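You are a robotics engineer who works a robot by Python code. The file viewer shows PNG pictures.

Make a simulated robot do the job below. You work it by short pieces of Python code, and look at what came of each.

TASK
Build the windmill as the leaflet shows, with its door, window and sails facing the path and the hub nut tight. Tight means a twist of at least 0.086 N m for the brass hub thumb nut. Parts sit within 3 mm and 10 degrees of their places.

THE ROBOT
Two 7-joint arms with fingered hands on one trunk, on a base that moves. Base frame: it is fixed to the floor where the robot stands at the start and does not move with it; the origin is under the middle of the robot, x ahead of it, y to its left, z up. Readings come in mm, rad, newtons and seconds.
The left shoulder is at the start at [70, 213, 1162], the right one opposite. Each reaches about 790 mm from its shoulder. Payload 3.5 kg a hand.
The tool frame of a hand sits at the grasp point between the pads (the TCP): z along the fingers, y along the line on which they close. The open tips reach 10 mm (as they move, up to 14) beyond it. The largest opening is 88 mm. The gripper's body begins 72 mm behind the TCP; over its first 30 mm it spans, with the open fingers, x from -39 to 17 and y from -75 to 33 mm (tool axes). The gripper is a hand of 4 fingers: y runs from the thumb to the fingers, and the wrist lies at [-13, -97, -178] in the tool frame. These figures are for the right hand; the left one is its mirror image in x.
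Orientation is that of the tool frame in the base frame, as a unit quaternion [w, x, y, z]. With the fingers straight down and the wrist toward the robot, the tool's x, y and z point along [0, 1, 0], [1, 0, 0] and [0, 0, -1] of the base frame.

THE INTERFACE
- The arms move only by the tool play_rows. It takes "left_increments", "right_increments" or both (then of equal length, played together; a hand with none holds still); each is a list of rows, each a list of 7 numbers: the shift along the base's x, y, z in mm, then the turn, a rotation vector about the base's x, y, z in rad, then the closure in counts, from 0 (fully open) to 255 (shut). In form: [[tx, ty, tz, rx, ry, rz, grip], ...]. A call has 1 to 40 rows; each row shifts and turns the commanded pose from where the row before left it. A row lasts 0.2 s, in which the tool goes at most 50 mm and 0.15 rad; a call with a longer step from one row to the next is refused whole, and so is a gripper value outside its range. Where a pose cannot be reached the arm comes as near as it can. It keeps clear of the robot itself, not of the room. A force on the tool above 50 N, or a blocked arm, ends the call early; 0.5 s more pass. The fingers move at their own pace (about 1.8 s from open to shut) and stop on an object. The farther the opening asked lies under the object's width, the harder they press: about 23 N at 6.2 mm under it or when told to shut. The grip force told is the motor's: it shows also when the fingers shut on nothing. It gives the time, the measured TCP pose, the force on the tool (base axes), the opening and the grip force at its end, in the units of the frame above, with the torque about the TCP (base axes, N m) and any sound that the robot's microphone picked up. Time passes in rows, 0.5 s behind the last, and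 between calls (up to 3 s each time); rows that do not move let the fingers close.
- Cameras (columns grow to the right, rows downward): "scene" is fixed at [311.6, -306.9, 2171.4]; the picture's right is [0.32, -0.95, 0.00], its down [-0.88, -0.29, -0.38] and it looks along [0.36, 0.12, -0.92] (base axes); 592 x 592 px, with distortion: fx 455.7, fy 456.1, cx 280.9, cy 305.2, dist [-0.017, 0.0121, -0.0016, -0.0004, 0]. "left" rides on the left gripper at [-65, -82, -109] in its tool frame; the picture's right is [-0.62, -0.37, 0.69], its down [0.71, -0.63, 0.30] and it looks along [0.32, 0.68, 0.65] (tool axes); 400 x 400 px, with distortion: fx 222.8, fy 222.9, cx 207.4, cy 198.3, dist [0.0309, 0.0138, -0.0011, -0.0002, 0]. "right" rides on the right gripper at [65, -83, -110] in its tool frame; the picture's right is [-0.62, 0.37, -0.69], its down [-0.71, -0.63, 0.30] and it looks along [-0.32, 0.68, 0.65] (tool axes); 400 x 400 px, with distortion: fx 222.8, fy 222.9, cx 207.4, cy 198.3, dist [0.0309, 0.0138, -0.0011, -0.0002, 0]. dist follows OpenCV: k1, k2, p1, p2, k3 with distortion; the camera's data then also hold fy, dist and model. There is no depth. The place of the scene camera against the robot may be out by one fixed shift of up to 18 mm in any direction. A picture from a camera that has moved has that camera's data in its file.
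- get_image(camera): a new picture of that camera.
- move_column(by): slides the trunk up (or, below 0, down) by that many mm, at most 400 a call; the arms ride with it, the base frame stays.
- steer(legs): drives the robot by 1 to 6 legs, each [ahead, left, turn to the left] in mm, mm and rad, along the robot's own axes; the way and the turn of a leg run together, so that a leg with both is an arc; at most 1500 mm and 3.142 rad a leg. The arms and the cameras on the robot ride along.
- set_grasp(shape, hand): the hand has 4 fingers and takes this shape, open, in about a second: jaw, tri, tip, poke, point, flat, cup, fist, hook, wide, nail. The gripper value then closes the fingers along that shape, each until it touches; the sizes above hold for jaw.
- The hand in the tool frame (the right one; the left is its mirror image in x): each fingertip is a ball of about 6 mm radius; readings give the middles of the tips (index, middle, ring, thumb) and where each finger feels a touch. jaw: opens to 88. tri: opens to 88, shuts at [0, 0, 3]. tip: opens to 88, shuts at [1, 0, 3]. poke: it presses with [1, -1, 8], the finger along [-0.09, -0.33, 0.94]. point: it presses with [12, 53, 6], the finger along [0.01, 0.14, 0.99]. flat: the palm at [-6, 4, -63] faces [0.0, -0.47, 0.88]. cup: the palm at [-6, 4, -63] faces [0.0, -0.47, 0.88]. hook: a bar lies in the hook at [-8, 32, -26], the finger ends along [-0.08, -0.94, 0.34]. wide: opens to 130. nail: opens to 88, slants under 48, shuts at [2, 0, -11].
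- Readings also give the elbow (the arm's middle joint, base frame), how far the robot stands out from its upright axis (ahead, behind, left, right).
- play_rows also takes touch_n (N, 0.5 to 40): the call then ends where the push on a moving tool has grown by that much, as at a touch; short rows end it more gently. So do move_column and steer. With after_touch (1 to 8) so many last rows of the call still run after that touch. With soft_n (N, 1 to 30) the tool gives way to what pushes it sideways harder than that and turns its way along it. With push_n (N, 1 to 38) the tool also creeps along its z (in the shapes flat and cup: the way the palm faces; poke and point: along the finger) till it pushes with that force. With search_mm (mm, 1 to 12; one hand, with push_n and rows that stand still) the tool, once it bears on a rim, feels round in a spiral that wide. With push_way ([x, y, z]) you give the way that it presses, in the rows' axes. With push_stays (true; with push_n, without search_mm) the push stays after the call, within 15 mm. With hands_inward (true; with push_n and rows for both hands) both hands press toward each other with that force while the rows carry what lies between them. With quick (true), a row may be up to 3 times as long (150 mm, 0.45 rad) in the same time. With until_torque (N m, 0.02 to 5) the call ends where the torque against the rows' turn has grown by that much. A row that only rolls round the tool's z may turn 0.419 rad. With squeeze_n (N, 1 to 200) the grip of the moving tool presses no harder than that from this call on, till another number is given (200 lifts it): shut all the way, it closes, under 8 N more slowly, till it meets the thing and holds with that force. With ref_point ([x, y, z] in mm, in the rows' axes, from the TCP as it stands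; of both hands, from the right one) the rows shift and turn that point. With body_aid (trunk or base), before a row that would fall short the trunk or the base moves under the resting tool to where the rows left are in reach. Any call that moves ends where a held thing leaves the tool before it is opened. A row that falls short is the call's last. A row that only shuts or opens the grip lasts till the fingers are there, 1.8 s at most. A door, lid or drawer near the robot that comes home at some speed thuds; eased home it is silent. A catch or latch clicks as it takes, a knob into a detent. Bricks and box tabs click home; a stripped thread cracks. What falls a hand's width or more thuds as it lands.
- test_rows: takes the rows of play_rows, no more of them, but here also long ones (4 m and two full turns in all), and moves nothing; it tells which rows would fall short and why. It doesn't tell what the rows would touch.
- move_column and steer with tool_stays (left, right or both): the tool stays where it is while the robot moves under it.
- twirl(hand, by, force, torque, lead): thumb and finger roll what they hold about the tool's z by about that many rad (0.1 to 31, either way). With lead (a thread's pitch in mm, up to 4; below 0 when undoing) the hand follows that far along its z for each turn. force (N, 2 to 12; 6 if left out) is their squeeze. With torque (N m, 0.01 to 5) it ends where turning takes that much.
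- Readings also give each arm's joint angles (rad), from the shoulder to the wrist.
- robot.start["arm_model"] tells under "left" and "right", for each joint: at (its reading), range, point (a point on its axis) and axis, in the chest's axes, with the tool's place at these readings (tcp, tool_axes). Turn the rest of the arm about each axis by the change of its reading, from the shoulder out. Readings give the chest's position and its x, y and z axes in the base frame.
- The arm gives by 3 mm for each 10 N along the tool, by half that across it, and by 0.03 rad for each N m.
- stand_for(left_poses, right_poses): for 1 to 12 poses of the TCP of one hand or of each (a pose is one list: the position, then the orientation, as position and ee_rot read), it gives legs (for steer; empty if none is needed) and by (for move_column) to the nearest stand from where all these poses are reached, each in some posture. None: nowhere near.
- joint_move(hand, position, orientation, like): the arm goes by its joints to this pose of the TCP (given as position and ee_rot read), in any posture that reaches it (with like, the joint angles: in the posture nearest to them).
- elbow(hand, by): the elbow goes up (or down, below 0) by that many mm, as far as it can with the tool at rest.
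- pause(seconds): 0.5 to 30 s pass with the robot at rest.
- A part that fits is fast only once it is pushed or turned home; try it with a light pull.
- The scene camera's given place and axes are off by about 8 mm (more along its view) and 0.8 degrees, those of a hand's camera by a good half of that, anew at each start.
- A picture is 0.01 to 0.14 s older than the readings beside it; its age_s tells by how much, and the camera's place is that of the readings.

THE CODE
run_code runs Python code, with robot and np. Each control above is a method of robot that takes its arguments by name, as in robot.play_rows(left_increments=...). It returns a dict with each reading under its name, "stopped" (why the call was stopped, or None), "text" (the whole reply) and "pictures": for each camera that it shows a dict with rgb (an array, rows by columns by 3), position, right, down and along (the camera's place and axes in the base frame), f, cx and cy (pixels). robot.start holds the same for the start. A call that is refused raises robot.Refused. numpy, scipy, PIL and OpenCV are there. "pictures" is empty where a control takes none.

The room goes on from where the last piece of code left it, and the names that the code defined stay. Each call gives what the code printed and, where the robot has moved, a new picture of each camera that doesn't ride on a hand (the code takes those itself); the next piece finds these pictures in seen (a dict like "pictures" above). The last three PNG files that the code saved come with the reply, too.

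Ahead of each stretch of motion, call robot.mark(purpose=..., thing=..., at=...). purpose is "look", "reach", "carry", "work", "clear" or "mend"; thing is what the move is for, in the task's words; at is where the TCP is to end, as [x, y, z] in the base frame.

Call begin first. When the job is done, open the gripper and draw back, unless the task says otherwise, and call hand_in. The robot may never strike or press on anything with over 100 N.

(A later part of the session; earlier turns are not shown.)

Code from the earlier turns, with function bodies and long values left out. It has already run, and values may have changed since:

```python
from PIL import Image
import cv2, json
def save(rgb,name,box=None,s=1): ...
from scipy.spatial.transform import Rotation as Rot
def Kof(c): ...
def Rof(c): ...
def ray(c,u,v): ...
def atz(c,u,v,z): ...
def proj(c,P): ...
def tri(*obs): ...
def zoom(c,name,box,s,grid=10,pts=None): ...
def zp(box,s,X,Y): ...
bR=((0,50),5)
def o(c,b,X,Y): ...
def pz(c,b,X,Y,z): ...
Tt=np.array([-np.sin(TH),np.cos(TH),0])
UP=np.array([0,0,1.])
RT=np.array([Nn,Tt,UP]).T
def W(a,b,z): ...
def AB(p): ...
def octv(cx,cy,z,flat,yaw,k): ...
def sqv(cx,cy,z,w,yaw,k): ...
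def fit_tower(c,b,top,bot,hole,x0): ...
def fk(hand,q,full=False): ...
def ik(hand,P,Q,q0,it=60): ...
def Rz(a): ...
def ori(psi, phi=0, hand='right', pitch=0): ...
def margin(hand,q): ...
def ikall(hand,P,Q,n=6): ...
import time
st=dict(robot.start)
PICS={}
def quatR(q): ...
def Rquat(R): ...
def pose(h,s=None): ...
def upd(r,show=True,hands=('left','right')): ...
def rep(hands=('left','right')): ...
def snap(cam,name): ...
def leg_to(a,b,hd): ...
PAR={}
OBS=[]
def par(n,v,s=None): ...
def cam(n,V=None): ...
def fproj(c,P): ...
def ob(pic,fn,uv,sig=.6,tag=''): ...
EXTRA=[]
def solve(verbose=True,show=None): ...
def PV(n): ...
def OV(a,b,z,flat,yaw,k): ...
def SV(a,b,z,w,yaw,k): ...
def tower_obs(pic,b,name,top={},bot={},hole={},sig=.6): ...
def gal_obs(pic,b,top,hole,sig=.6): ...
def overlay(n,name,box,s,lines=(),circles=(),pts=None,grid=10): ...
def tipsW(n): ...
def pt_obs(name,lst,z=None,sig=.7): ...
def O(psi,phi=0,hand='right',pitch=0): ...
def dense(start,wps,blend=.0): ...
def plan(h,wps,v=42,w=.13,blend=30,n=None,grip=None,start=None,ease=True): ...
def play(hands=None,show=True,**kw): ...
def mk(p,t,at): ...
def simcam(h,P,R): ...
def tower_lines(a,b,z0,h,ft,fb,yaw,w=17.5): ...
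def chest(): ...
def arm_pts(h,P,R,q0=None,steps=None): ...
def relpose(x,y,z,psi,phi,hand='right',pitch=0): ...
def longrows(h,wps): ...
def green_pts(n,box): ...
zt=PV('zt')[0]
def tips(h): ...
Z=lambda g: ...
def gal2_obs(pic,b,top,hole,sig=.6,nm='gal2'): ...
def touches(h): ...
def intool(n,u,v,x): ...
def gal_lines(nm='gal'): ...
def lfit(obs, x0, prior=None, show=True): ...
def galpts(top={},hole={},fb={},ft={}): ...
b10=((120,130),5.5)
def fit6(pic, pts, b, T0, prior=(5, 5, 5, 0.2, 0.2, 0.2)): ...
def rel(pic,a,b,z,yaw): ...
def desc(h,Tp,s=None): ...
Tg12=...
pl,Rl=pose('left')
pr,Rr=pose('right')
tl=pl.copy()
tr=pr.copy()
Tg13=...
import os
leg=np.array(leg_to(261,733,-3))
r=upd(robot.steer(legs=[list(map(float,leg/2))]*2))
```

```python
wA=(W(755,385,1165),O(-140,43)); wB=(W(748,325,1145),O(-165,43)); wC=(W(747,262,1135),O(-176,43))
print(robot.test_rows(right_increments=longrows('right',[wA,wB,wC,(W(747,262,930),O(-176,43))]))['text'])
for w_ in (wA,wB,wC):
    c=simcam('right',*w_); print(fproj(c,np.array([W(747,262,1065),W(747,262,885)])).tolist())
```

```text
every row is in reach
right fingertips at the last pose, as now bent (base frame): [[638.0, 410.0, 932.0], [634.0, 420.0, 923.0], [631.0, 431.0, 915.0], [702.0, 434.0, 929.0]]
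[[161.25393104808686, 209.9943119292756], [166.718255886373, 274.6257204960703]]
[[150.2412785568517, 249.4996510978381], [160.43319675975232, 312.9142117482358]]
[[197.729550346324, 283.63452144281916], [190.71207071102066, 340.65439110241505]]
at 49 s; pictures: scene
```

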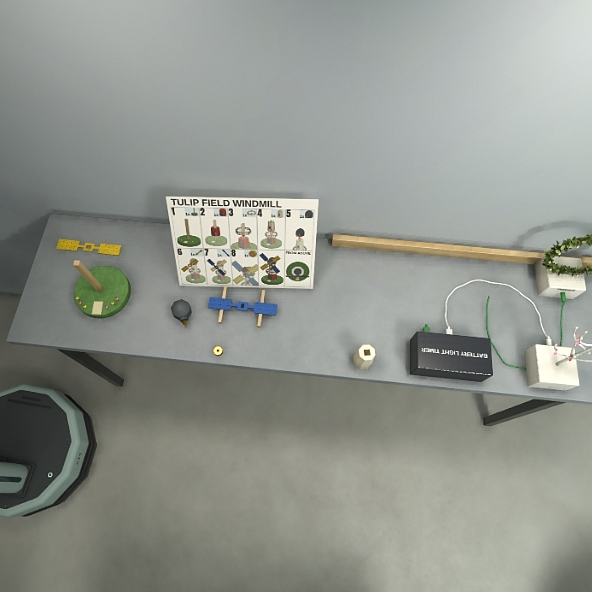

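```python
wA=(W(735,400,1160),O(-145,43)); wB=(W(742,338,1145),O(-166,43))
for w_ in (wA,wB):
    c=simcam('right',*w_); print(fproj(c,np.array([W(747,262,1065),W(747,262,885)])).round().tolist())
t=robot.test_rows(right_increments=longrows('right',[wA,wB,wC]))['text']; print(t)
assert 'every' in t
mk('carry','red lower tower',wC[0])
play(right=plan('right',[wA])); snap('right','R15')
play(right=plan('right',[wB])); snap('right','R16')
save(np.hstack([PICS['R15']['rgb'],PICS['R16']['rgb']]),'c.png',s=2)
zoom(PICS['R15'],'a.png',(70,170,200,350),6); zoom(PICS['R16'],'b.png',(70,200,220,380),6)
```

```text
[[134.0, 208.0], [148.0, 274.0]]
[[136.0, 247.0], [151.0, 311.0]]
every row is in reach
right fingertips at the last pose, as now bent (base frame): [[639.0, 410.0, 1137.0], [635.0, 420.0, 1128.0], [631.0, 431.0, 1120.0], [702.0, 434.0, 1134.0]]
t 51.6 stopped: None | robot [99.3, 792.0, 0.166] [274.9 749.4] chest z 1160.0
  right AB [ 735.5  401.2 1160.7] F [ 0.5 -0.  -1.2] T [-0.01, -0.01, 0.03] w 51.4 gf 18.1 q [2.567, -0.286, 0.133, 1.573, 1.381, -0.867, 1.81]
   left_touch [[-7.0, 0.5, -0.4], [3.2, 0.8, 4.3], None, [0.2, -2.7, 1.0]]
   right_touch [[5.3, 31.0, 3.6], [-9.8, 31.2, 3.5], [-23.9, 31.0, 1.4], [0.4, -30.1, 1.6]]
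  >> ['left_touch: [[-7.0, 0.5, -0.4], [3.2, 0.8, 4.3], -, [0.2, -2.7, 1.0]]', 'right_touch: [[5.3, 31.0, 3.6], [-9.8, 31.2, 3.5], [-23.9, 31.0, 1.4], [0.4, -30.1, 1.6]]', "right joints allow a turn about the tool's z of: [1.396, 0.0]"]
t 53.7 stopped: None | robot [99.3, 792.0, 0.166] [274.9 749.4] chest z 1161.2
  right AB [ 742.7  339.1 1144.9] F [ 0.7  0.5 -1. ] T [0.01, -0.02, 0.01] w 51.4 gf 18.0 q [2.15, -0.356, -0.494, 1.141, 1.408, -1.321, 1.607]
   left_touch [[-6.7, 2.4, -1.6], [6.0, 1.1, 4.1], None, [0.9, -0.8, 1.3]]
   right_touch [[5.0, 31.1, 4.3], [-8.5, 31.4, 3.1], [-23.6, 30.8, 1.6], [0.3, -30.2, 2.9]]
  >> ['left_touch: [[-6.7, 2.4, -1.6], [6.0, 1.1, 4.1], -, [0.9, -0.8, 1.3]]', 'right_touch: [[5.0, 31.1, 4.3], [-8.5, 31.4, 3.1], [-23.6, 30.8, 1.6], [0.3, -30.2, 2.9]]', "right joints allow a turn about the tool's z of: [1.396, 0.0]"]
at 54 s; pictures: scene, c.png, a.png, b.png
```

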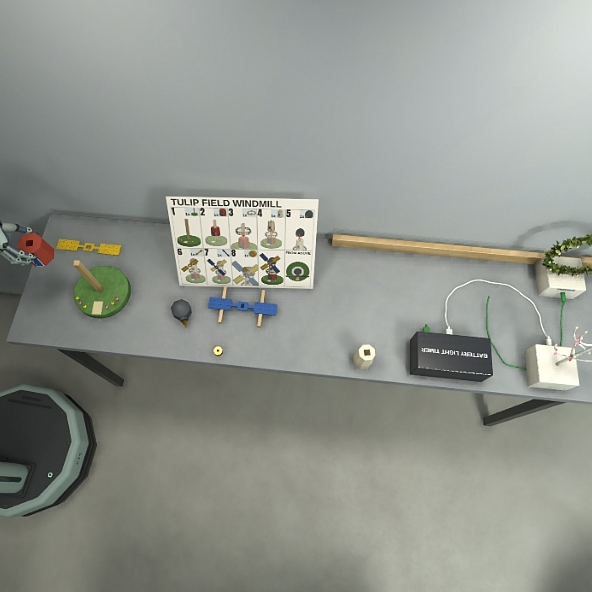

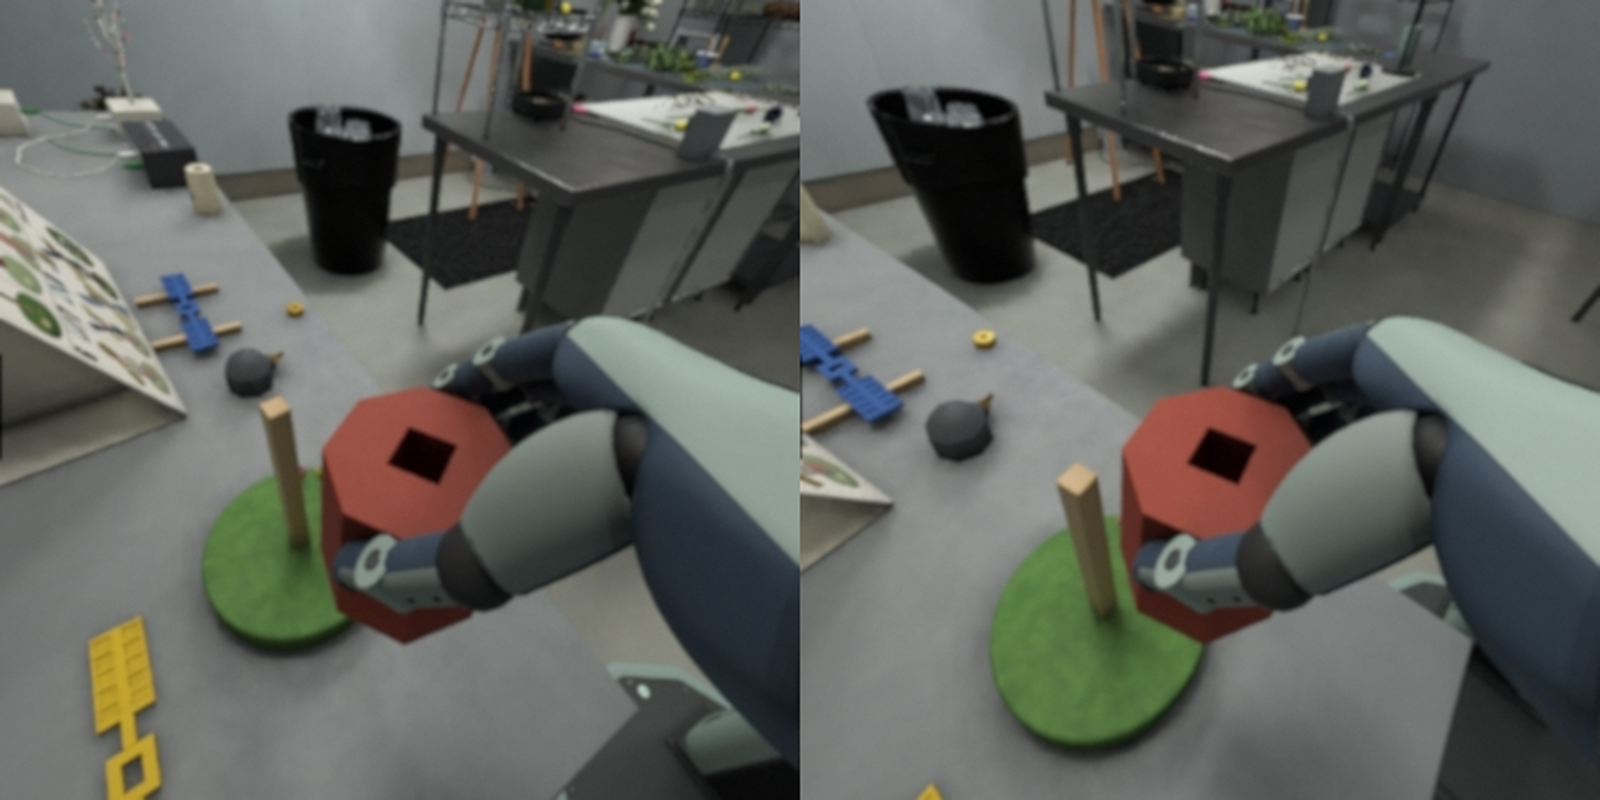

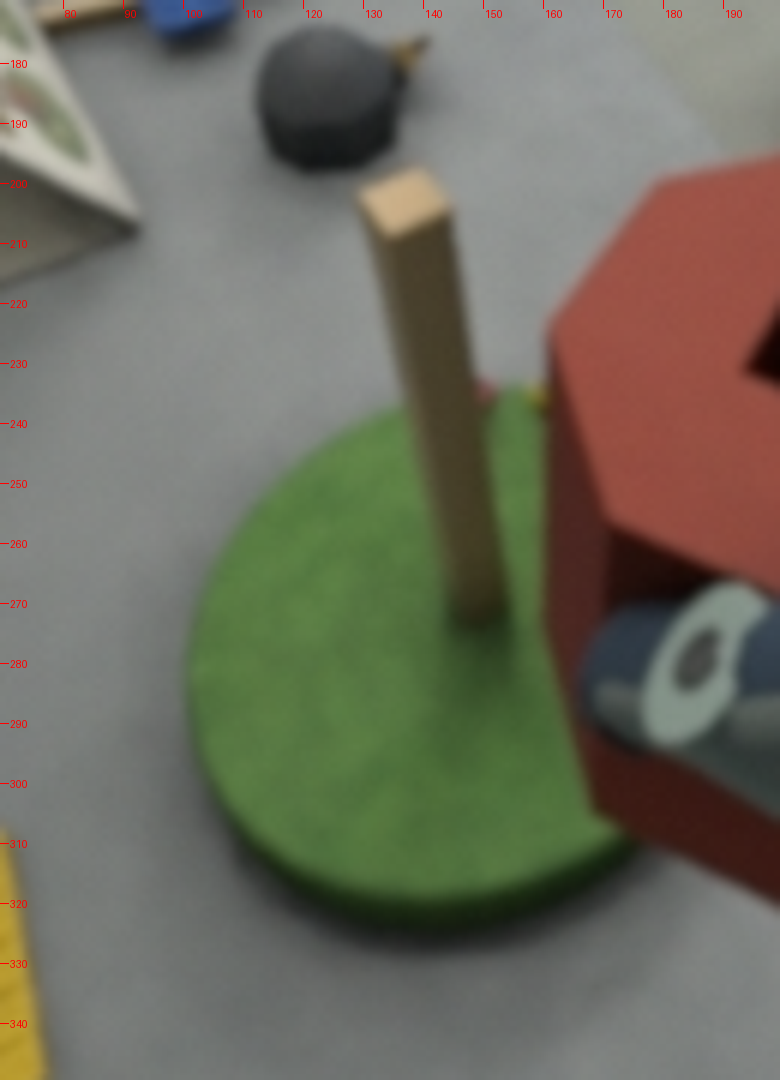

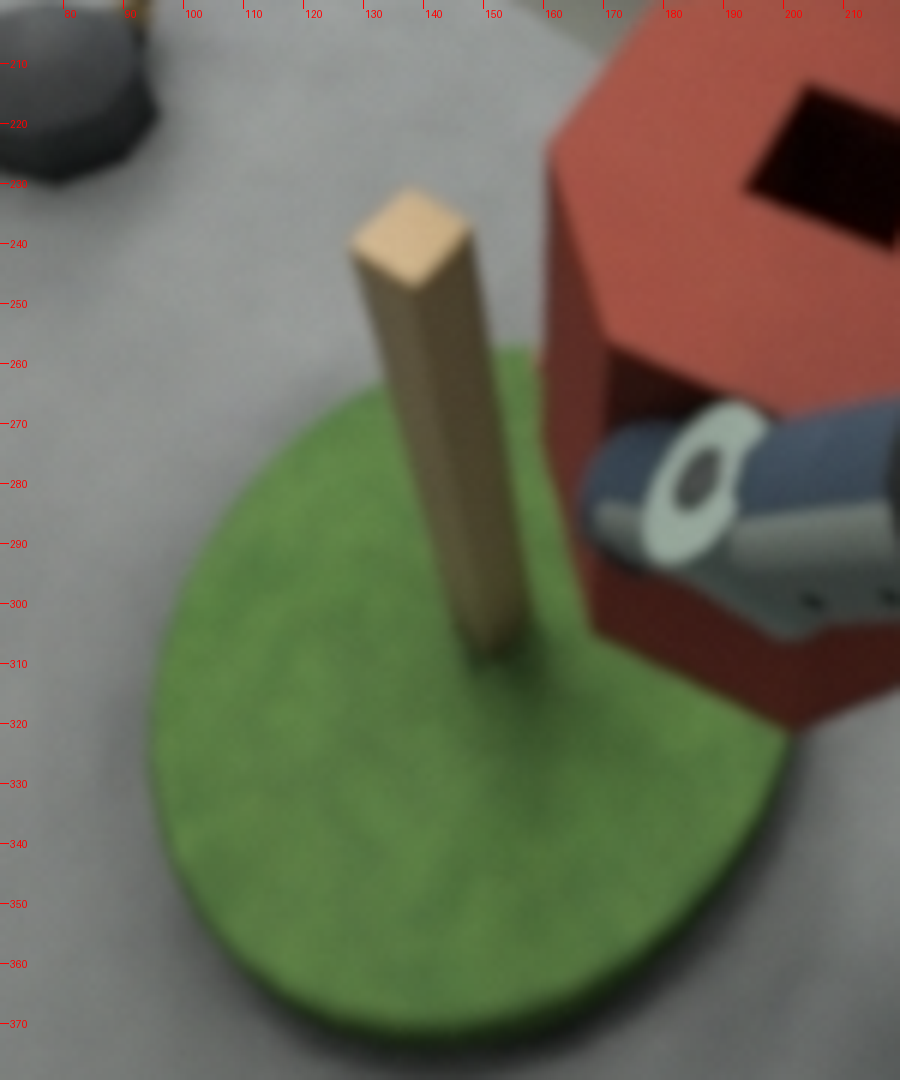

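```python
S16=dict(seen['scene']); S16['cam']='scene'; PICS['S16']=S16
def multi(name,items,s):
    ims=[]
    for n,box in items:
        zoom(PICS[n],'tmp_.png',box,s,5); ims.append(np.array(Image.open('tmp_.png')))
    os.remove('tmp_.png'); H=max(i.shape[0] for i in ims)
    Image.fromarray(np.hstack([np.pad(i,((0,H-i.shape[0]),(0,0),(0,0))) for i in ims])).save(name)
multi('a.png',[('R15',(122,190,152,220)),('R16',(123,224,153,254)),('S0',(66,252,86,282))],18)
zoom(PICS['R16'],'b.png',(150,180,270,330),8)
zoom(S16,'c.png',(5,222,135,325),9)
```

```text
at 54 s; pictures: a.png, b.png, c.png
```

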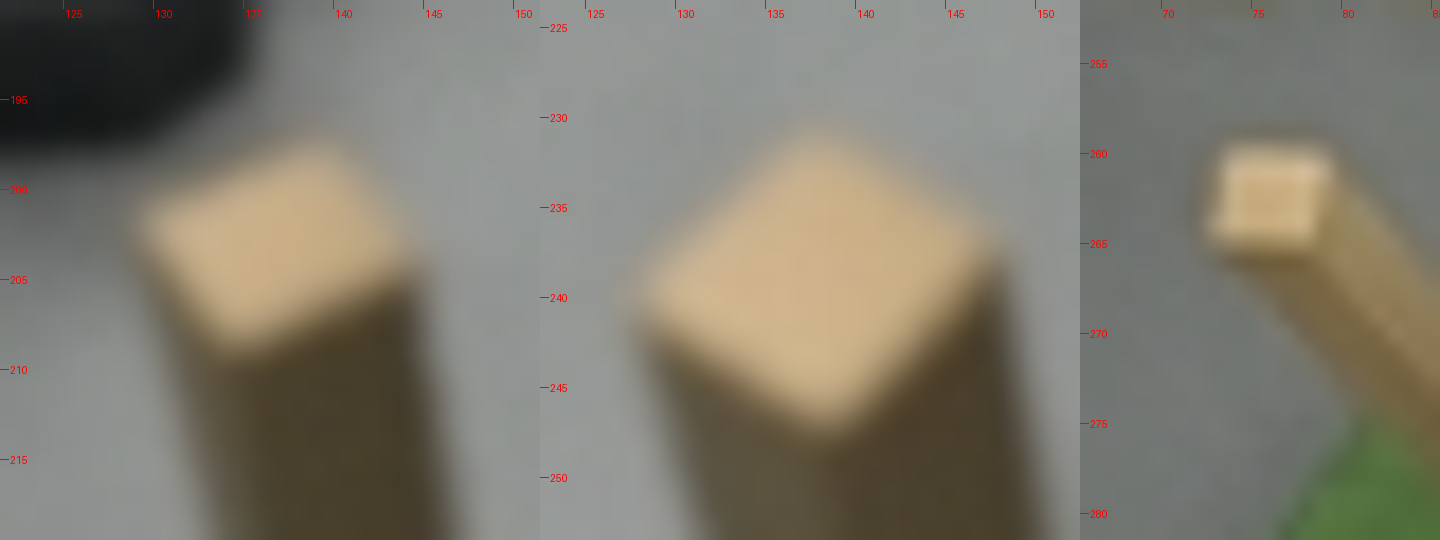

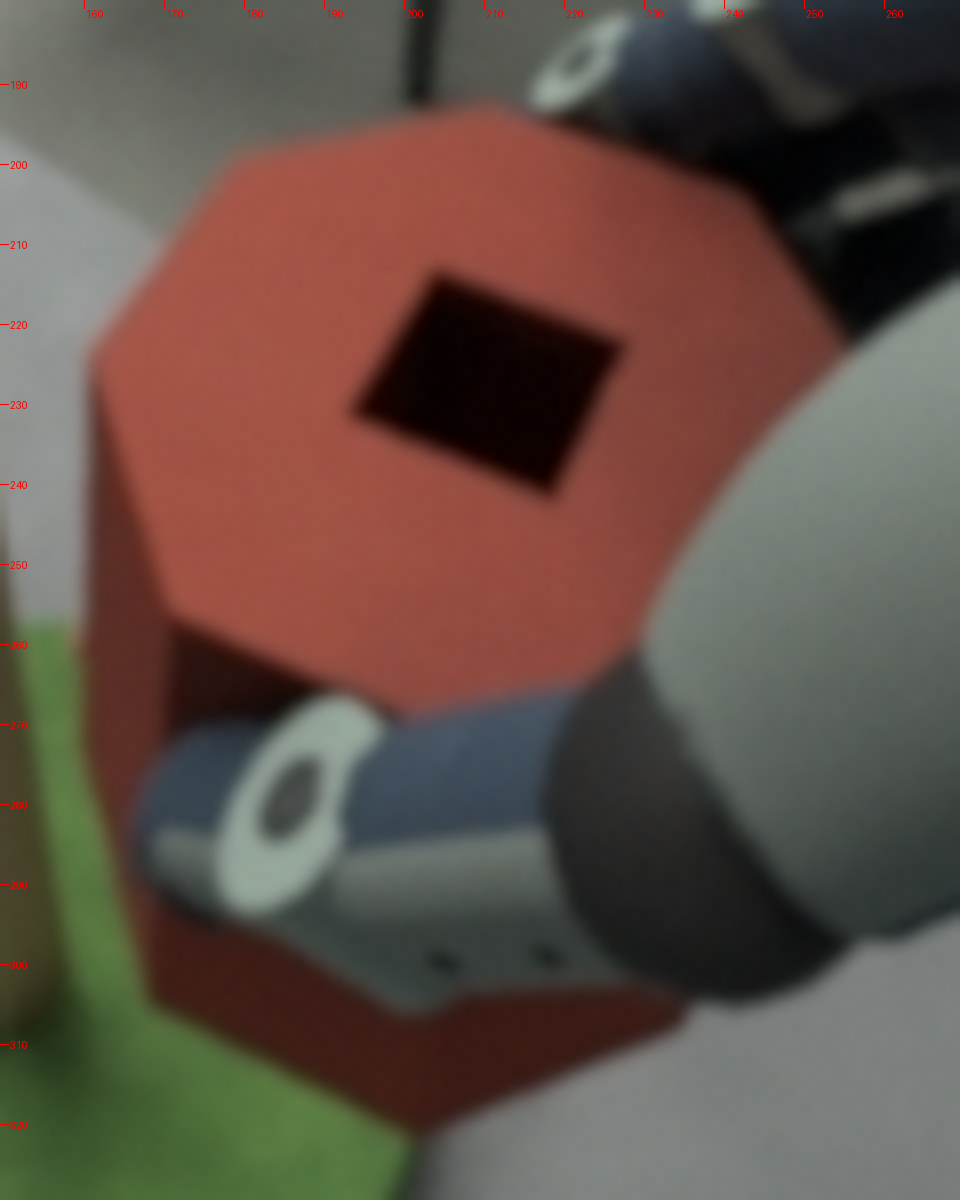

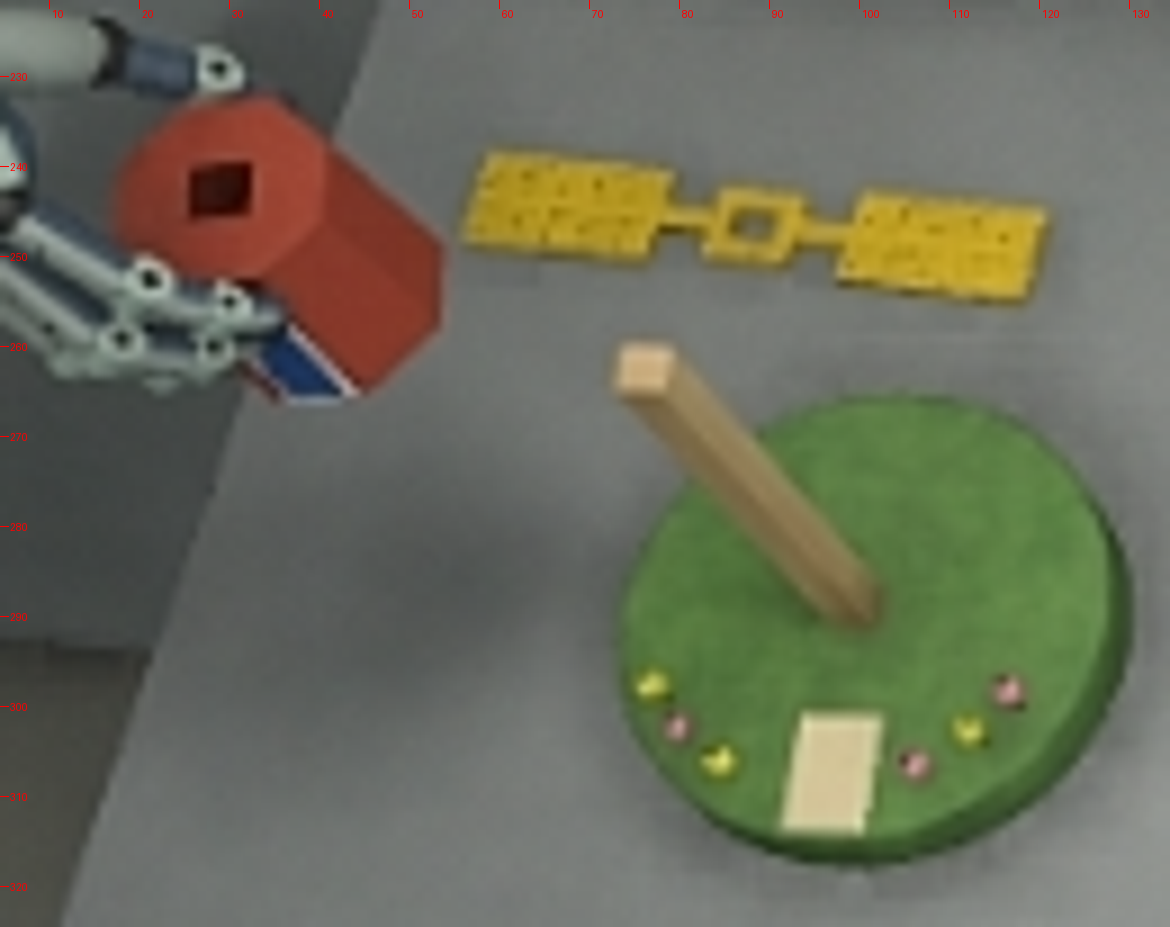

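```python
for n in PICS:
    if PICS[n]['cam']!='scene': PICS[n]['stand']=0 if n in('L0','R0') else (1 if int(n[1:])<=13 else 2)
par('s1',[0,0,0],[1.5,1.5,.1]); par('s2',[0,0,0],[1.5,1.5,.1]); SC={1:np.array([433.,-711.5,0]),2:np.array([99.3,792.,0])}
def standT(k,V=None):
    if not k: return np.eye(3),np.zeros(3)
    d=(V or {}).get('s%d'%k,PAR['s%d'%k]['v']); R=Rz(np.radians(d[2])); return R,SC[k]-R@SC[k]+W(d[0],d[1],0)
def cam(n,V=None):
    c=PICS[n]; d=(V or {}).get('c_'+c['cam'],PAR['c_'+c['cam']]['v'])
    if '_R' not in c: c['_R']=Rof(c)
    R=c['_R']; Rs,ts=standT(c.get('stand'),V); R2=Rs@R@Rot.from_rotvec(d[:3]).as_matrix()
    c2=dict(c); c2['position']=Rs@(np.array(c['position'])+R@d[3:])+ts; c2['right'],c2['down'],c2['along']=R2.T; return c2
def tcpW(n,V=None):
    Rs,ts=standT(PICS[n].get('stand'),V); p,R=PICS[n]['tcp']; return Rs@p+ts,Rs@R
par('post',[747,262,4]); par('post_d',[1060,16,882,88])  # top z, width, base top z, base radius
def post_obs(pic,b,top={},foot={},sig=.4,nm='post'):
    for k,p in top.items(): ob(pic,lambda V,k=k:SV(V[nm][0],V[nm][1],V['post_d'][0],V['post_d'][1],V[nm][2],k),zp(*b,*p),sig,'post top%d'%k)
    for k,p in foot.items(): ob(pic,lambda V,k=k:SV(V[nm][0],V[nm][1],V['post_d'][2],V['post_d'][1],V[nm][2],k),zp(*b,*p),1.,'post foot%d'%k)
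post_obs('R16',((123,224),18),{0:(290,442),2:(280,120),3:(88,300),1:(472,248)})
post_obs('R15',((122,190),18),{0:(238,360),3:(128,212),2:(330,133),1:(427,262)})
post_obs('S0',((66,252),18),{0:(143,146),1:(127,243),2:(235,248),3:(252,152)})
post_obs('R16',((70,200),6),foot={0:(490,658),3:(458,632),1:(533,622)})
def rim_obs(pic,b,pts,sig=.6,nm='post'):
    for p in pts:
        uv=zp(*b,*p); c0=PICS[pic]; xn=cv2.undistortPoints(np.array([[uv]],float),Kof(c0),np.array(c0['dist'],float))[0,0]
        def e(V,xn=xn):
            c=CC(pic,V); d=c['right']*xn[0]+c['down']*xn[1]+c['along']; t=(V['post_d'][2]-c['position'][2])/d[2]; P=AB(c['position']+t*d)
            return (np.hypot(P[0]-V[nm][0],P[1]-V[nm][1])-V['post_d'][3])/(sig*t/c['f'])
        EXTRA.append(e)
_cc={}
def CC(pic,V):
    if _cc.get('V') is not V: _cc.clear(); _cc['V']=V
    if pic not in _cc: _cc[pic]=cam(pic,V)
    return _cc[pic]
rim_obs('R16',((70,200),6),[(380,385),(260,470),(175,605),(150,745),(200,900),(300,990),(440,1022),(600,985),(740,855),(520,345)])
rim_obs('R15',((70,170),6),[(385,410),(260,495),(200,590),(188,690),(240,815),(330,880),(440,897),(560,865)])
rim_obs('S16',((5,222),9),[(900,394),(800,412),(680,495),(618,620),(640,720),(720,812),(860,840),(1000,785),(1085,690),(1110,590),(1075,480),(990,410)],.4)
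for k,(da,db) in {'path FL':(0,1),'path FR':(0,-1),'path NL':(1,1),'path NR':(1,-1)}.items():
    EXTRA.append(lambda V,k=k,da=da,db=db:(np.r_[V['post'][:2],V['post_d'][2]+.5]+Rz(np.radians(V['post'][2]))@np.array([-V['path_d'][da],db*V['path_d'][2],0])-V[k])/.5)
par('path_d',[42,85,13])
# red tower in the right hand
Tr0=rel('R5',*PV('red')[:2],zt,PV('red')[2]); par('red_h',[0]*6,[3,3,3,.04,.04,.04])
def held(n,V,nm,T0,P):
    p,R=tcpW(n,V); x=V[nm]; return p+R@(T0[0]+x[:3]+T0[1]@Rot.from_rotvec(x[3:]).as_matrix()@P)
def held_tower(pic,tp,b,nm,T0,d,top={},bot={},hole={},sig=.5):
    for k,p in top.items(): ob(pic,lambda V,k=k:held(tp,V,nm,T0,octv(0,0,V[d][0],V[d][1],0,k)),zp(*b,*p),sig,nm+' top%d'%k)
    for k,p in bot.items(): ob(pic,lambda V,k=k:held(tp,V,nm,T0,octv(0,0,0,V[d][2],0,k)),zp(*b,*p),sig,nm+' bot%d'%k)
    for k,p in hole.items(): ob(pic,lambda V,k=k:held(tp,V,nm,T0,sqv(0,0,V[d][0],V[d][3],0,k)),zp(*b,*p),sig,nm+' hole%d'%k)
held_tower('R16','R16',((150,180),8),'red_h',Tr0,'red_d',{6:(488,101),7:(238,157),0:(88,355),1:(168,610),5:(745,192)},{1:(150,1003),2:(417,1137),3:(682,1025)},{3:(436,263),0:(346,415),1:(555,501),2:(632,344)})
held_tower('S16','R16',((5,222),9),'red_h',Tr0,'red_d',{1:(270,95),0:(328,140),7:(323,215),2:(190,102),3:(122,165)},{0:(445,250),7:(442,325),6:(367,395)},{0:(252,160),1:(191,166),2:(187,220),3:(251,214)},.5)
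pt_obs('nut',[('R0',bR,408,703),('R15',((0,0),2),295,308),('R16',((0,0),2),184,338),('S1',((0,0),1),218.5,351)])
pt_obs('leaf BL',[('R15',((70,170),6),140,231)]); pt_obs('axle tip',[('R15',((70,170),6),428,40)])
t0=time.time(); solve(show=['c_left','c_right','c_scene','s1','s2','zt','post','post_d','path_d','red_d','red_h','nut']); print(time.time()-t0, PV('red_h')[3:]*57.3)
```

```text
c_left [ 0.323  0.153 -0.14 ] [ 3.5 -1.2 -8.5] sd [0.08 0.07 0.08] [0.7 0.7 0.9]
c_right [ 0.332 -0.28  -0.54 ] [-2.9  4.2  1.1] sd [0.08 0.09 0.12] [0.5 0.6 0.9]
c_scene [-0.125 -0.407 -0.366] [-4.9  6.9  1.3] sd [0.16 0.13 0.08] [3.6 3.9 1.7]
s1 [ 1.  -0.8  0.1] sd [0.9 0.9 0.1]
s2 [1.  0.3 0. ] sd [1.2 1.1 0.1]
zt [859.7] sd [0.5]
post [742.5 256.6   4.4] sd [1.  1.  0.6]
post_d [1064.2   15.9  884.8   83.9] sd [0.8 0.3 1.  0.3]
path_d [38.  80.4 13.1] sd [1.3 1.2 0.7]
red_d [64.3 58.9 65.2 17.3] sd [0.5 0.3 0.5 0.2]
red_h [-0.2  1.1  3.5  0.  -0.  -0. ] sd [0.5 0.5 0.8 0.  0.  0. ]
nut [ 592.7 -133.3  869.2] sd [1.1 1.  1.9]
rms 0.7 worst [('R15', 'post top0', [-1.3, -0.5]), ('L9', 'gal3 top1', [-0.2, 1.7]), ('L5', 'gal top4', [0.3, 1.5]), ('L9', 'gal3 top4', [-1.0, -1.0]), ('S0', 'gal top2', [-0.0, -1.2])]
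45.518033027648926 [ 0.2 -0.8 -0.8]
at 54 s; pictures: none, as the robot has not moved
```

```python
a,b,y=PV('red'); h,ft,fb,w=PV('red_d')
overlay('R4','a.png',(150,180,270,330),8,lines=tower_lines(a,b,zt,h,ft,fb,y))
overlay('R5','b.png',(150,180,270,330),8,lines=tower_lines(a,b,zt,h,ft,fb,y))
print(PV('red'),[ (AB(PICS[n]['tcp'][0]),Rot.from_matrix(PICS[n]['tcp'][1]).as_quat().round(4).tolist()) for n in('R3','R4','R5')])
```

```text
[ 786.7 -985.9    2.9] [(array([ 771.4, -987.1,  950.2]), [0.9227, 0.126, 0.3609, -0.051]), (array([ 789. , -986.9,  910.5]), [0.9216, 0.1259, 0.3638, -0.05]), (array([ 788.8, -986.8,  910.9]), [0.921, 0.126, 0.365, -0.052])]
at 54 s; pictures: a.png, b.png
```

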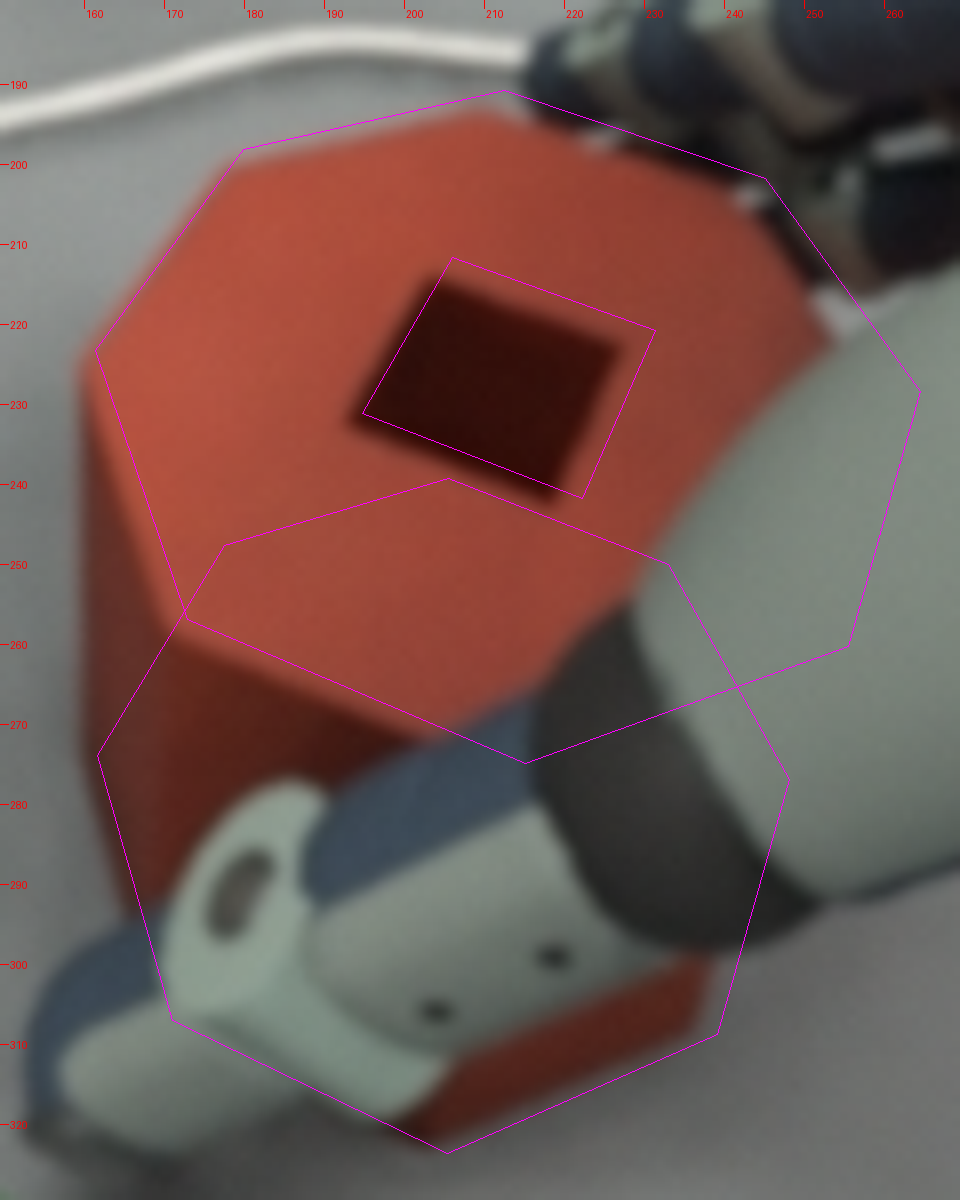

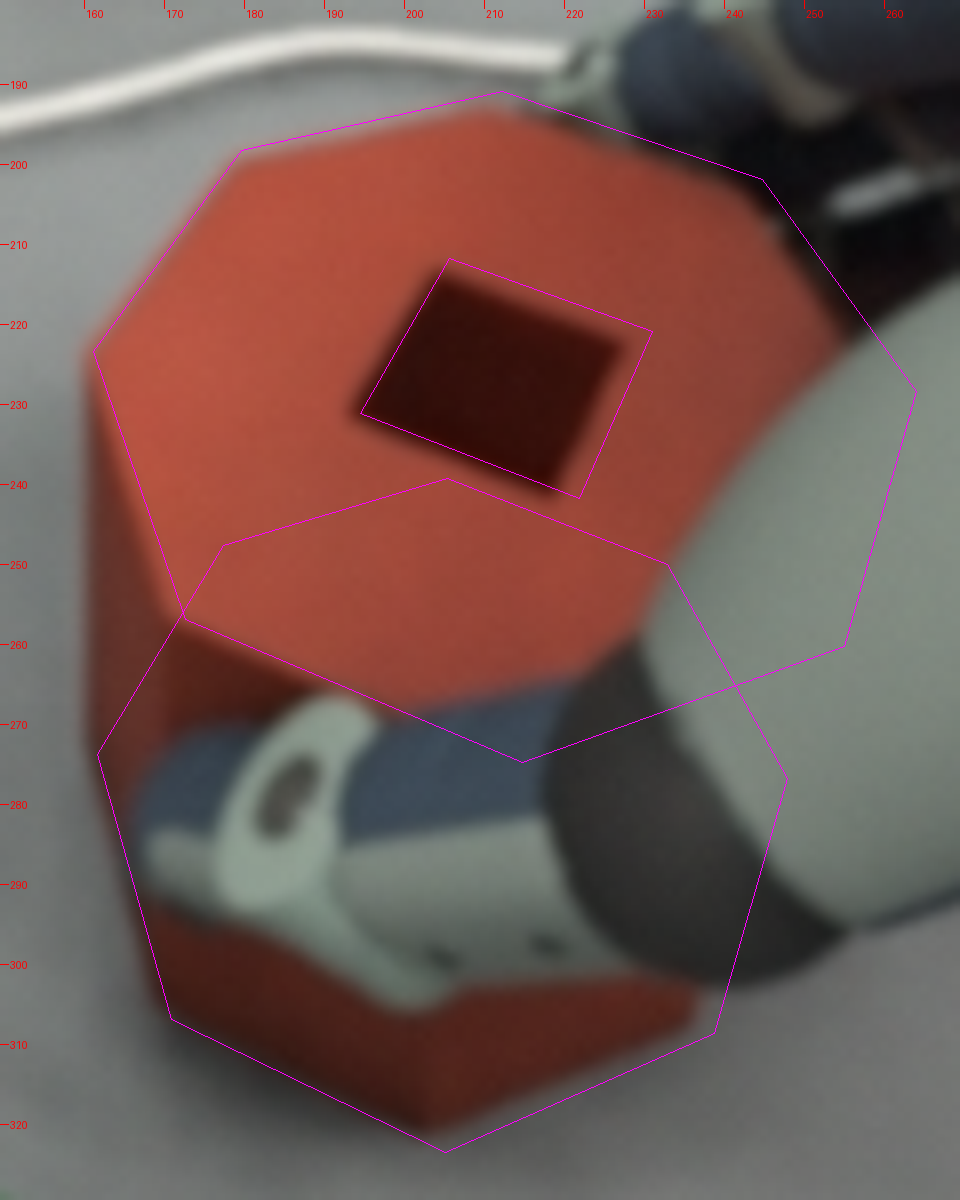

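```python
class Rec(dict):
    def __init__(s,*a): super().__init__(*a); s.used=set()
    def __getitem__(s,k): s.used.add(k); return dict.__getitem__(s,k)
    def get(s,k,d=None): s.used.add(k); return dict.get(s,k,d)
def tcpW(n,V=None):
    Rs,ts=standT(PICS[n].get('stand'),V); p,R=PICS[n]['tcp']; k='p_'+n
    if k in PAR:
        e=(V or {}).get(k,PAR[k]['v']); p=p+e[3:]; R=Rot.from_rotvec(e[:3]).as_matrix()@R
    return Rs@p+ts,Rs@R
def cam(n,V=None):
    c=PICS[n]; d=(V or {}).get('c_'+c['cam'],PAR['c_'+c['cam']]['v'])
    if '_R' not in c: c['_R']=Rof(c)
    R=c['_R']; pos=np.array(c['position'])+R@d[3:]; R2=R@Rot.from_rotvec(d[:3]).as_matrix()
    if c['cam']!='scene':
        p0,R0_=c['tcp']; p1,R1_=tcpW(n,V); D=R1_@R0_.T; pos=p1+D@(pos-p0); R2=D@R2
    c2=dict(c); c2['position']=pos; c2['right'],c2['down'],c2['along']=R2.T; return c2
def CC(pic,V):
    if isinstance(V,Rec): return cam(pic,V)
    if _cc.get('V') is not V: _cc.clear(); _cc['V']=V
    if pic not in _cc: _cc[pic]=cam(pic,V)
    return _cc[pic]
def solve(verbose=True,show=None,iters=5):
    for p in {o_[0] for o_ in OBS}:
        if PICS[p]['cam']!='scene' and 'p_'+p not in PAR: par('p_'+p,[0]*6,[.002]*3+[.4]*3)
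    blocks=[(lambda V,p=p,fn=fn,uv=uv,s=s:(fproj(CC(p,V),fn(V))-uv)/s) for p,fn,uv,s,t in OBS]+[(lambda V,e=e:np.atleast_1d(e(V))) for e in EXTRA]
    names=list(PAR); ix=dict(zip(names,np.cumsum([0]+[len(PAR[n]['v']) for n in names]))); N=sum(len(PAR[n]['v']) for n in names)
    V={n:PAR[n]['v'].copy() for n in names}; dep={n:[] for n in names}; off=[0]
    for i,b_ in enumerate(blocks):
        Rv=Rec(V); r_=b_(Rv); off.append(off[-1]+len(r_))
        for k in Rv.used:
            if k in dep: dep[k].append(i)
    for it in range(iters):
        V=dict(V); r0=[b_(V) for b_ in blocks]; J=np.zeros((off[-1],N))
        for n in names:
            for j in range(len(V[n])):
                V2=dict(V); v=V[n].copy(); v[j]+=1e-5; V2[n]=v
                for i in dep[n]: J[off[i]:off[i+1],ix[n]+j]=(blocks[i](V2)-r0[i])/1e-5
        r=np.concatenate(r0); w=1/np.sqrt(1+(r/2.)**2); H=J.T@(J*w[:,None]); g=J.T@(w*r)
        for n in names:
            s_=PAR[n]['s'] if PAR[n]['s'] is not None else np.full(len(V[n]),1e3); sl=np.arange(ix[n],ix[n]+len(V[n]))
            H[sl,sl]+=1/s_**2; g[sl]+=(V[n]-PAR[n]['p'])/s_**2
        dx=-np.linalg.solve(H,g); V={n:V[n]+dx[ix[n]:ix[n]+len(V[n])] for n in names}
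        if dx@H@dx<.05: break
    sd=np.sqrt(np.diag(np.linalg.inv(H)))
    for n in names: PAR[n]['v']=V[n].copy(); PAR[n]['sd']=sd[ix[n]:ix[n]+len(V[n])]
    if verbose:
        with np.printoptions(precision=2,suppress=True):
            for n in (show or names):
                if n[:2] in('c_','p_'): print(n,np.degrees(V[n][:3]),V[n][3:].round(1),'sd',np.degrees(PAR[n]['sd'][:3]),PAR[n]['sd'][3:].round(1))
                elif n.endswith('_h'): print(n,V[n][:3].round(1),np.degrees(V[n][3:]).round(1),'sd',PAR[n]['sd'][:3].round(1),np.degrees(PAR[n]['sd'][3:]).round(1))
                else: print(n,V[n].round(1),'sd',PAR[n]['sd'].round(1))
        res=np.array([b_(V) for b_ in blocks[:len(OBS)]])
        print('rms',np.sqrt((res**2).mean()).round(2),'worst',[(OBS[i][0],OBS[i][4],(res[i]*OBS[i][3]).round(1).tolist()) for i in np.argsort(-np.linalg.norm(res,axis=1))[:5]])
tower_obs('R4',((150,180),8),'red',{6:(482,104),7:(230,168),0:(78,365),1:(165,628),5:(740,196)},{3:(697,1032)},{3:(430,271),0:(341,422),1:(553,509),2:(626,349)},.5)
held_tower('R5','R5',((150,180),8),'red_h',Tr0,'red_d',{6:(486,103),7:(236,160),0:(84,355),1:(170,615),5:(745,195)},{2:(428,1137),3:(692,1022)},{3:(435,266),0:(345,415),1:(555,502),2:(630,344)})
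EXTRA.append(lambda V:(held('R5',V,'red_h',Tr0,np.zeros(3))[2]-V['zt'][0]-.2)/.4)
t0=time.time(); solve(show=['c_left','c_right','c_scene','s1','s2','zt','post','post_d','red','red_d','red_h','p_R2','p_R3','p_R4','p_R15','p_R16']); print(time.time()-t0)
```

```text
c_left [ 0.29 -0.05 -0.01] [  3.8  -2.3 -10. ] sd [0.11 0.11 0.11] [0.8 0.9 1. ]
c_right [ 0.27 -0.22 -0.34] [-2.4  2.9 -1.5] sd [0.1  0.11 0.13] [0.6 0.7 0.9]
c_scene [-0.01 -0.46 -0.3 ] [-4.2  9.  -0.4] sd [0.16 0.14 0.08] [3.8 3.8 1.9]
s1 [ 0.3 -0.5  0.1] sd [1.  1.  0.1]
s2 [1.1 0.4 0. ] sd [1.2 1.2 0.1]
zt [859.8] sd [0.5]
post [742.8 257.4   4.5] sd [1.1 1.1 0.6]
post_d [1066.6   15.8  887.2   84.2] sd [0.8 0.3 1.1 0.3]
red [ 786.6 -985.9    2.6] sd [1.1 1.1 0.3]
red_d [63.9 59.3 65.7 17.5] sd [0.5 0.3 0.5 0.2]
red_h [0.9 0.6 1.5] [ 0.3 -0.6 -0.8] sd [0.5 0.6 0.6] [0.3 0.2 0.2]
p_R2 [ 0.03 -0.06  0.02] [ 0.3  0.  -0. ] sd [0.1  0.1  0.11] [0.3 0.3 0.4]
p_R3 [ 0.03 -0.    0.02] [ 0.2  0.6 -0.3] sd [0.11 0.11 0.11] [0.3 0.3 0.4]
p_R4 [-0.   -0.01  0.01] [-0.6 -0.4  0.1] sd [0.11 0.11 0.11] [0.3 0.3 0.3]
p_R15 [ 0.03 -0.02  0.05] [0.4 0.  0. ] sd [0.09 0.1  0.1 ] [0.3 0.4 0.4]
p_R16 [-0.02  0.05 -0.05] [-0.4  0.   0.1] sd [0.09 0.09 0.1 ] [0.3 0.4 0.4]
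rms 0.62 worst [('L9', 'gal3 top1', [-0.1, 1.7]), ('R15', 'post top0', [-1.0, -0.6]), ('L9', 'gal3 top4', [-1.1, -0.9]), ('S0', 'gal top2', [-0.1, -1.2]), ('R16', 'post foot0', [1.6, 1.5])]
1.861008644104004
at 54 s; pictures: none, as the robot has not moved
```

```python
STAND=2
_snap=snap
def snap(c_,name):
    c=_snap(c_,name)
    if c_!='scene': c['stand']=STAND
    return c
def inhand(nm,T0): x=PV(nm); return T0[0]+x[:3],T0[1]@Rot.from_rotvec(x[3:]).as_matrix()
def toloc(P,R=None):
    Rs,ts=standT(STAND); P=Rs.T@(P-ts); return P if R is None else (P,Rs.T@R)
def tcp_for(Th,P,Q):
    R=Q@Th[1].T; return toloc(P-R@Th[0],R)
def QZ(y): return RT@Rz(np.radians(y))
def part_now(h,Th):
    Rs,ts=standT(STAND); p,R=pose(h); return desc(h,Th,(Rs@p+ts,Rs@R))
def post_lines(nm='post'):
    a,b,y=PV(nm); z1,w,z0,rad=PV('post_d')
    return [[SV(a,b,z1,w,y,k) for k in range(5)]]+[[SV(a,b,z1,w,y,k),SV(a,b,z0,w,y,k)] for k in range(4)]+[[W(a+rad*np.cos(t),b+rad*np.sin(t),z0) for t in np.linspace(0,6.284,60)]]
Th=inhand('red_h',Tr0); pa,pb,py=PV('post'); ztop=PV('post_d')[0]
tg=tcp_for(Th,W(pa,pb,ztop+9),QZ(py-90))
mk('carry','red lower tower',tcp_for(Th,W(pa,pb,886),QZ(py-90))[0])
play(right=plan('right',[(tg[0]+UP*8+Tt*15,tg[1]),tg],v=25,w=.08,blend=14)); print(part_now('right',Th))
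snap('right','R17'); PICS['S17']=snap('scene','S17')
overlay('R17','a.png',(110,250,270,400),6,lines=post_lines())
overlay('S17','b.png',(20,215,135,325),9,lines=post_lines())
```

```text
t 55.9 stopped: None | robot [99.3, 792.0, 0.166] [274.9 749.4] chest z 1161.5
  right AB [ 741.8  254.8 1127.1] F [ 0.4  0.2 -1.3] T [0.01, -0.03, -0.01] w 51.4 gf 17.9 q [1.948, -0.201, -0.822, 0.956, 1.157, -1.504, 1.728]
   left_touch [[-9.7, 0.9, 0.5], [8.2, 2.4, 2.8], None, [2.5, -2.1, 0.3]]
   right_touch [[4.5, 30.6, 3.1], [-8.9, 30.8, 3.6], [-22.9, 31.0, 0.5], [-0.1, -29.6, 3.1]]
  >> ['left_touch: [[-9.7, 0.9, 0.5], [8.2, 2.4, 2.8], -, [2.5, -2.1, 0.3]]', 'right_touch: [[4.5, 30.6, 3.1], [-8.9, 30.8, 3.6], [-22.9, 31.0, 0.5], [-0.1, -29.6, 3.1]]', "right joints allow a turn about the tool's z of: [1.222, -0.873]"]
(array([ 743.4,  257.4, 1076. ]), array([-85.4,  -0.2,   0.2]))
at 56 s; pictures: scene, a.png, b.png
```

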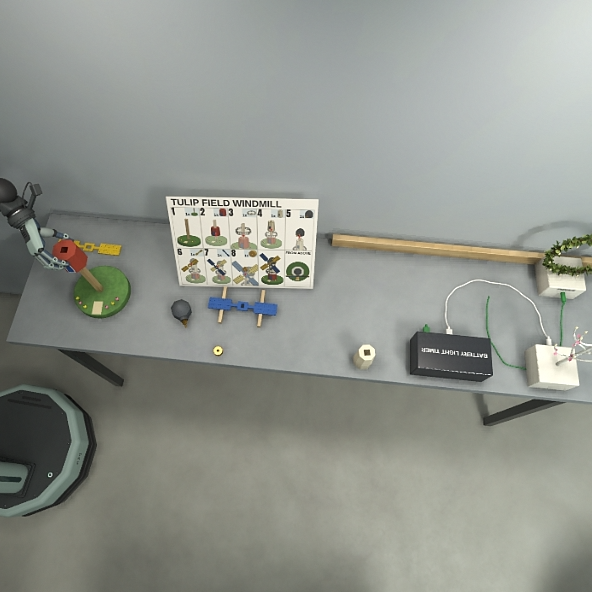

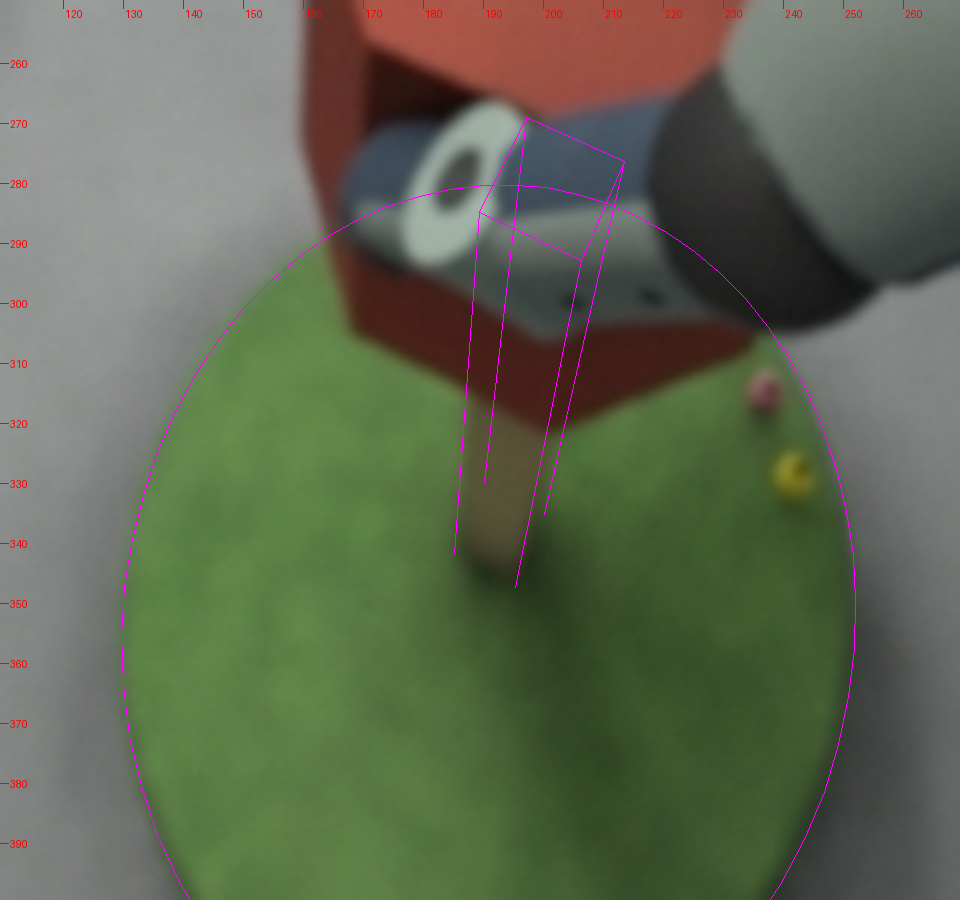

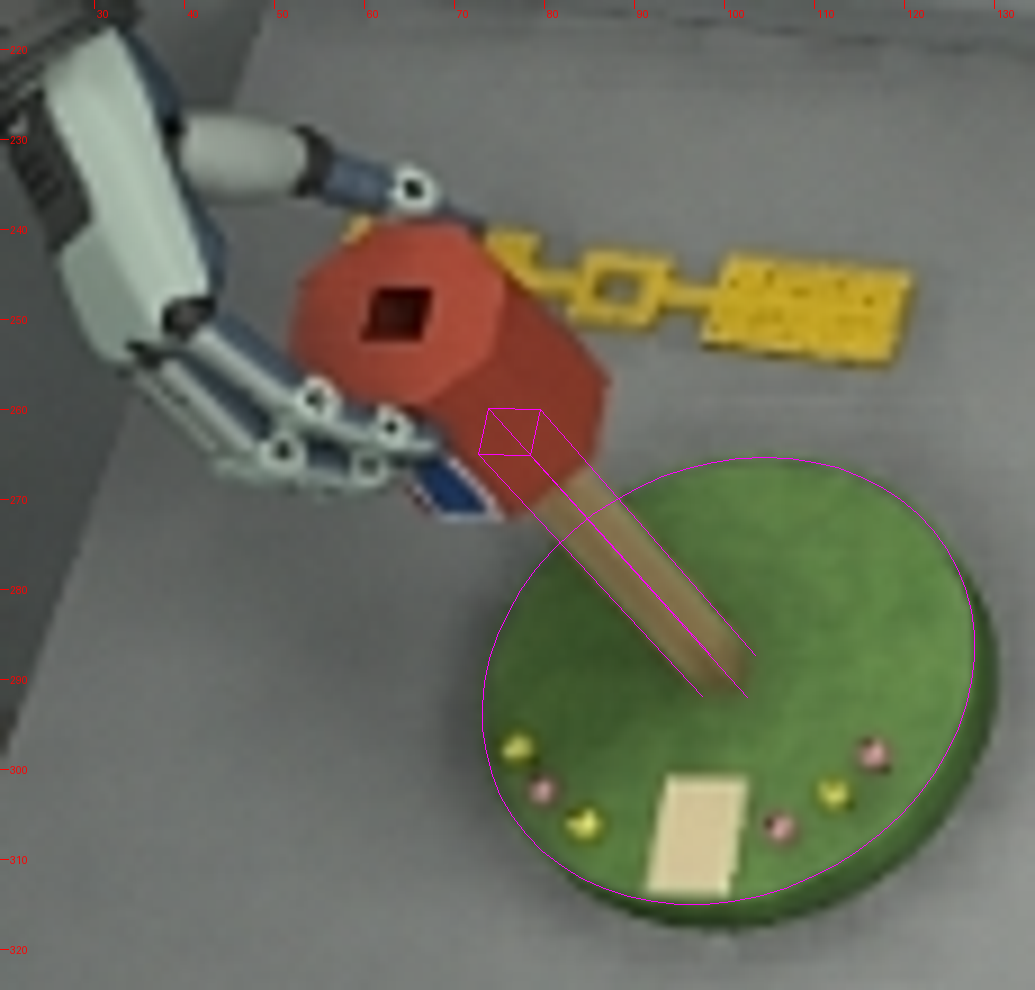

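```python
d=tg[0]-pose('right')[0]; d[2]=0
play(right=[[*map(float,d-UP*3),0,0,0,255]]+[[0,0,-2,0,0,0,255]]*10,touch_n=2.5); print(part_now('right',Th))
```

```text
t 58.4 stopped: None | robot [99.3, 792.0, 0.166] [274.9 749.4] chest z 1161.5
  right AB [ 740.7  254.  1103.5] F [ 1.8  0.6 -0.6] T [0.03, -0.05, 0.01] w 51.5 gf 18.5 q [1.93, -0.178, -0.737, 0.958, 1.213, -1.447, 1.749]
   left_touch [[-4.9, 2.1, -1.4], [4.3, 0.8, 4.0], None, [0.8, -0.6, 0.5]]
   right_touch [[5.4, 30.2, 3.7], [-10.4, 30.3, 2.8], [-22.4, 30.3, -0.4], [0.4, -31.0, 3.0]]
  >> ['left_touch: [[-4.9, 2.1, -1.4], [4.3, 0.8, 4.0], -, [0.8, -0.6, 0.5]]', 'right_touch: [[5.4, 30.2, 3.7], [-10.4, 30.3, 2.8], [-22.4, 30.3, -0.4], [0.4, -31.0, 3.0]]', "right joints allow a turn about the tool's z of: [1.047, -1.047]"]
(array([ 742.4,  256.7, 1052.5]), array([-85.8,  -0.1,   0.3]))
at 58 s; pictures: scene
```

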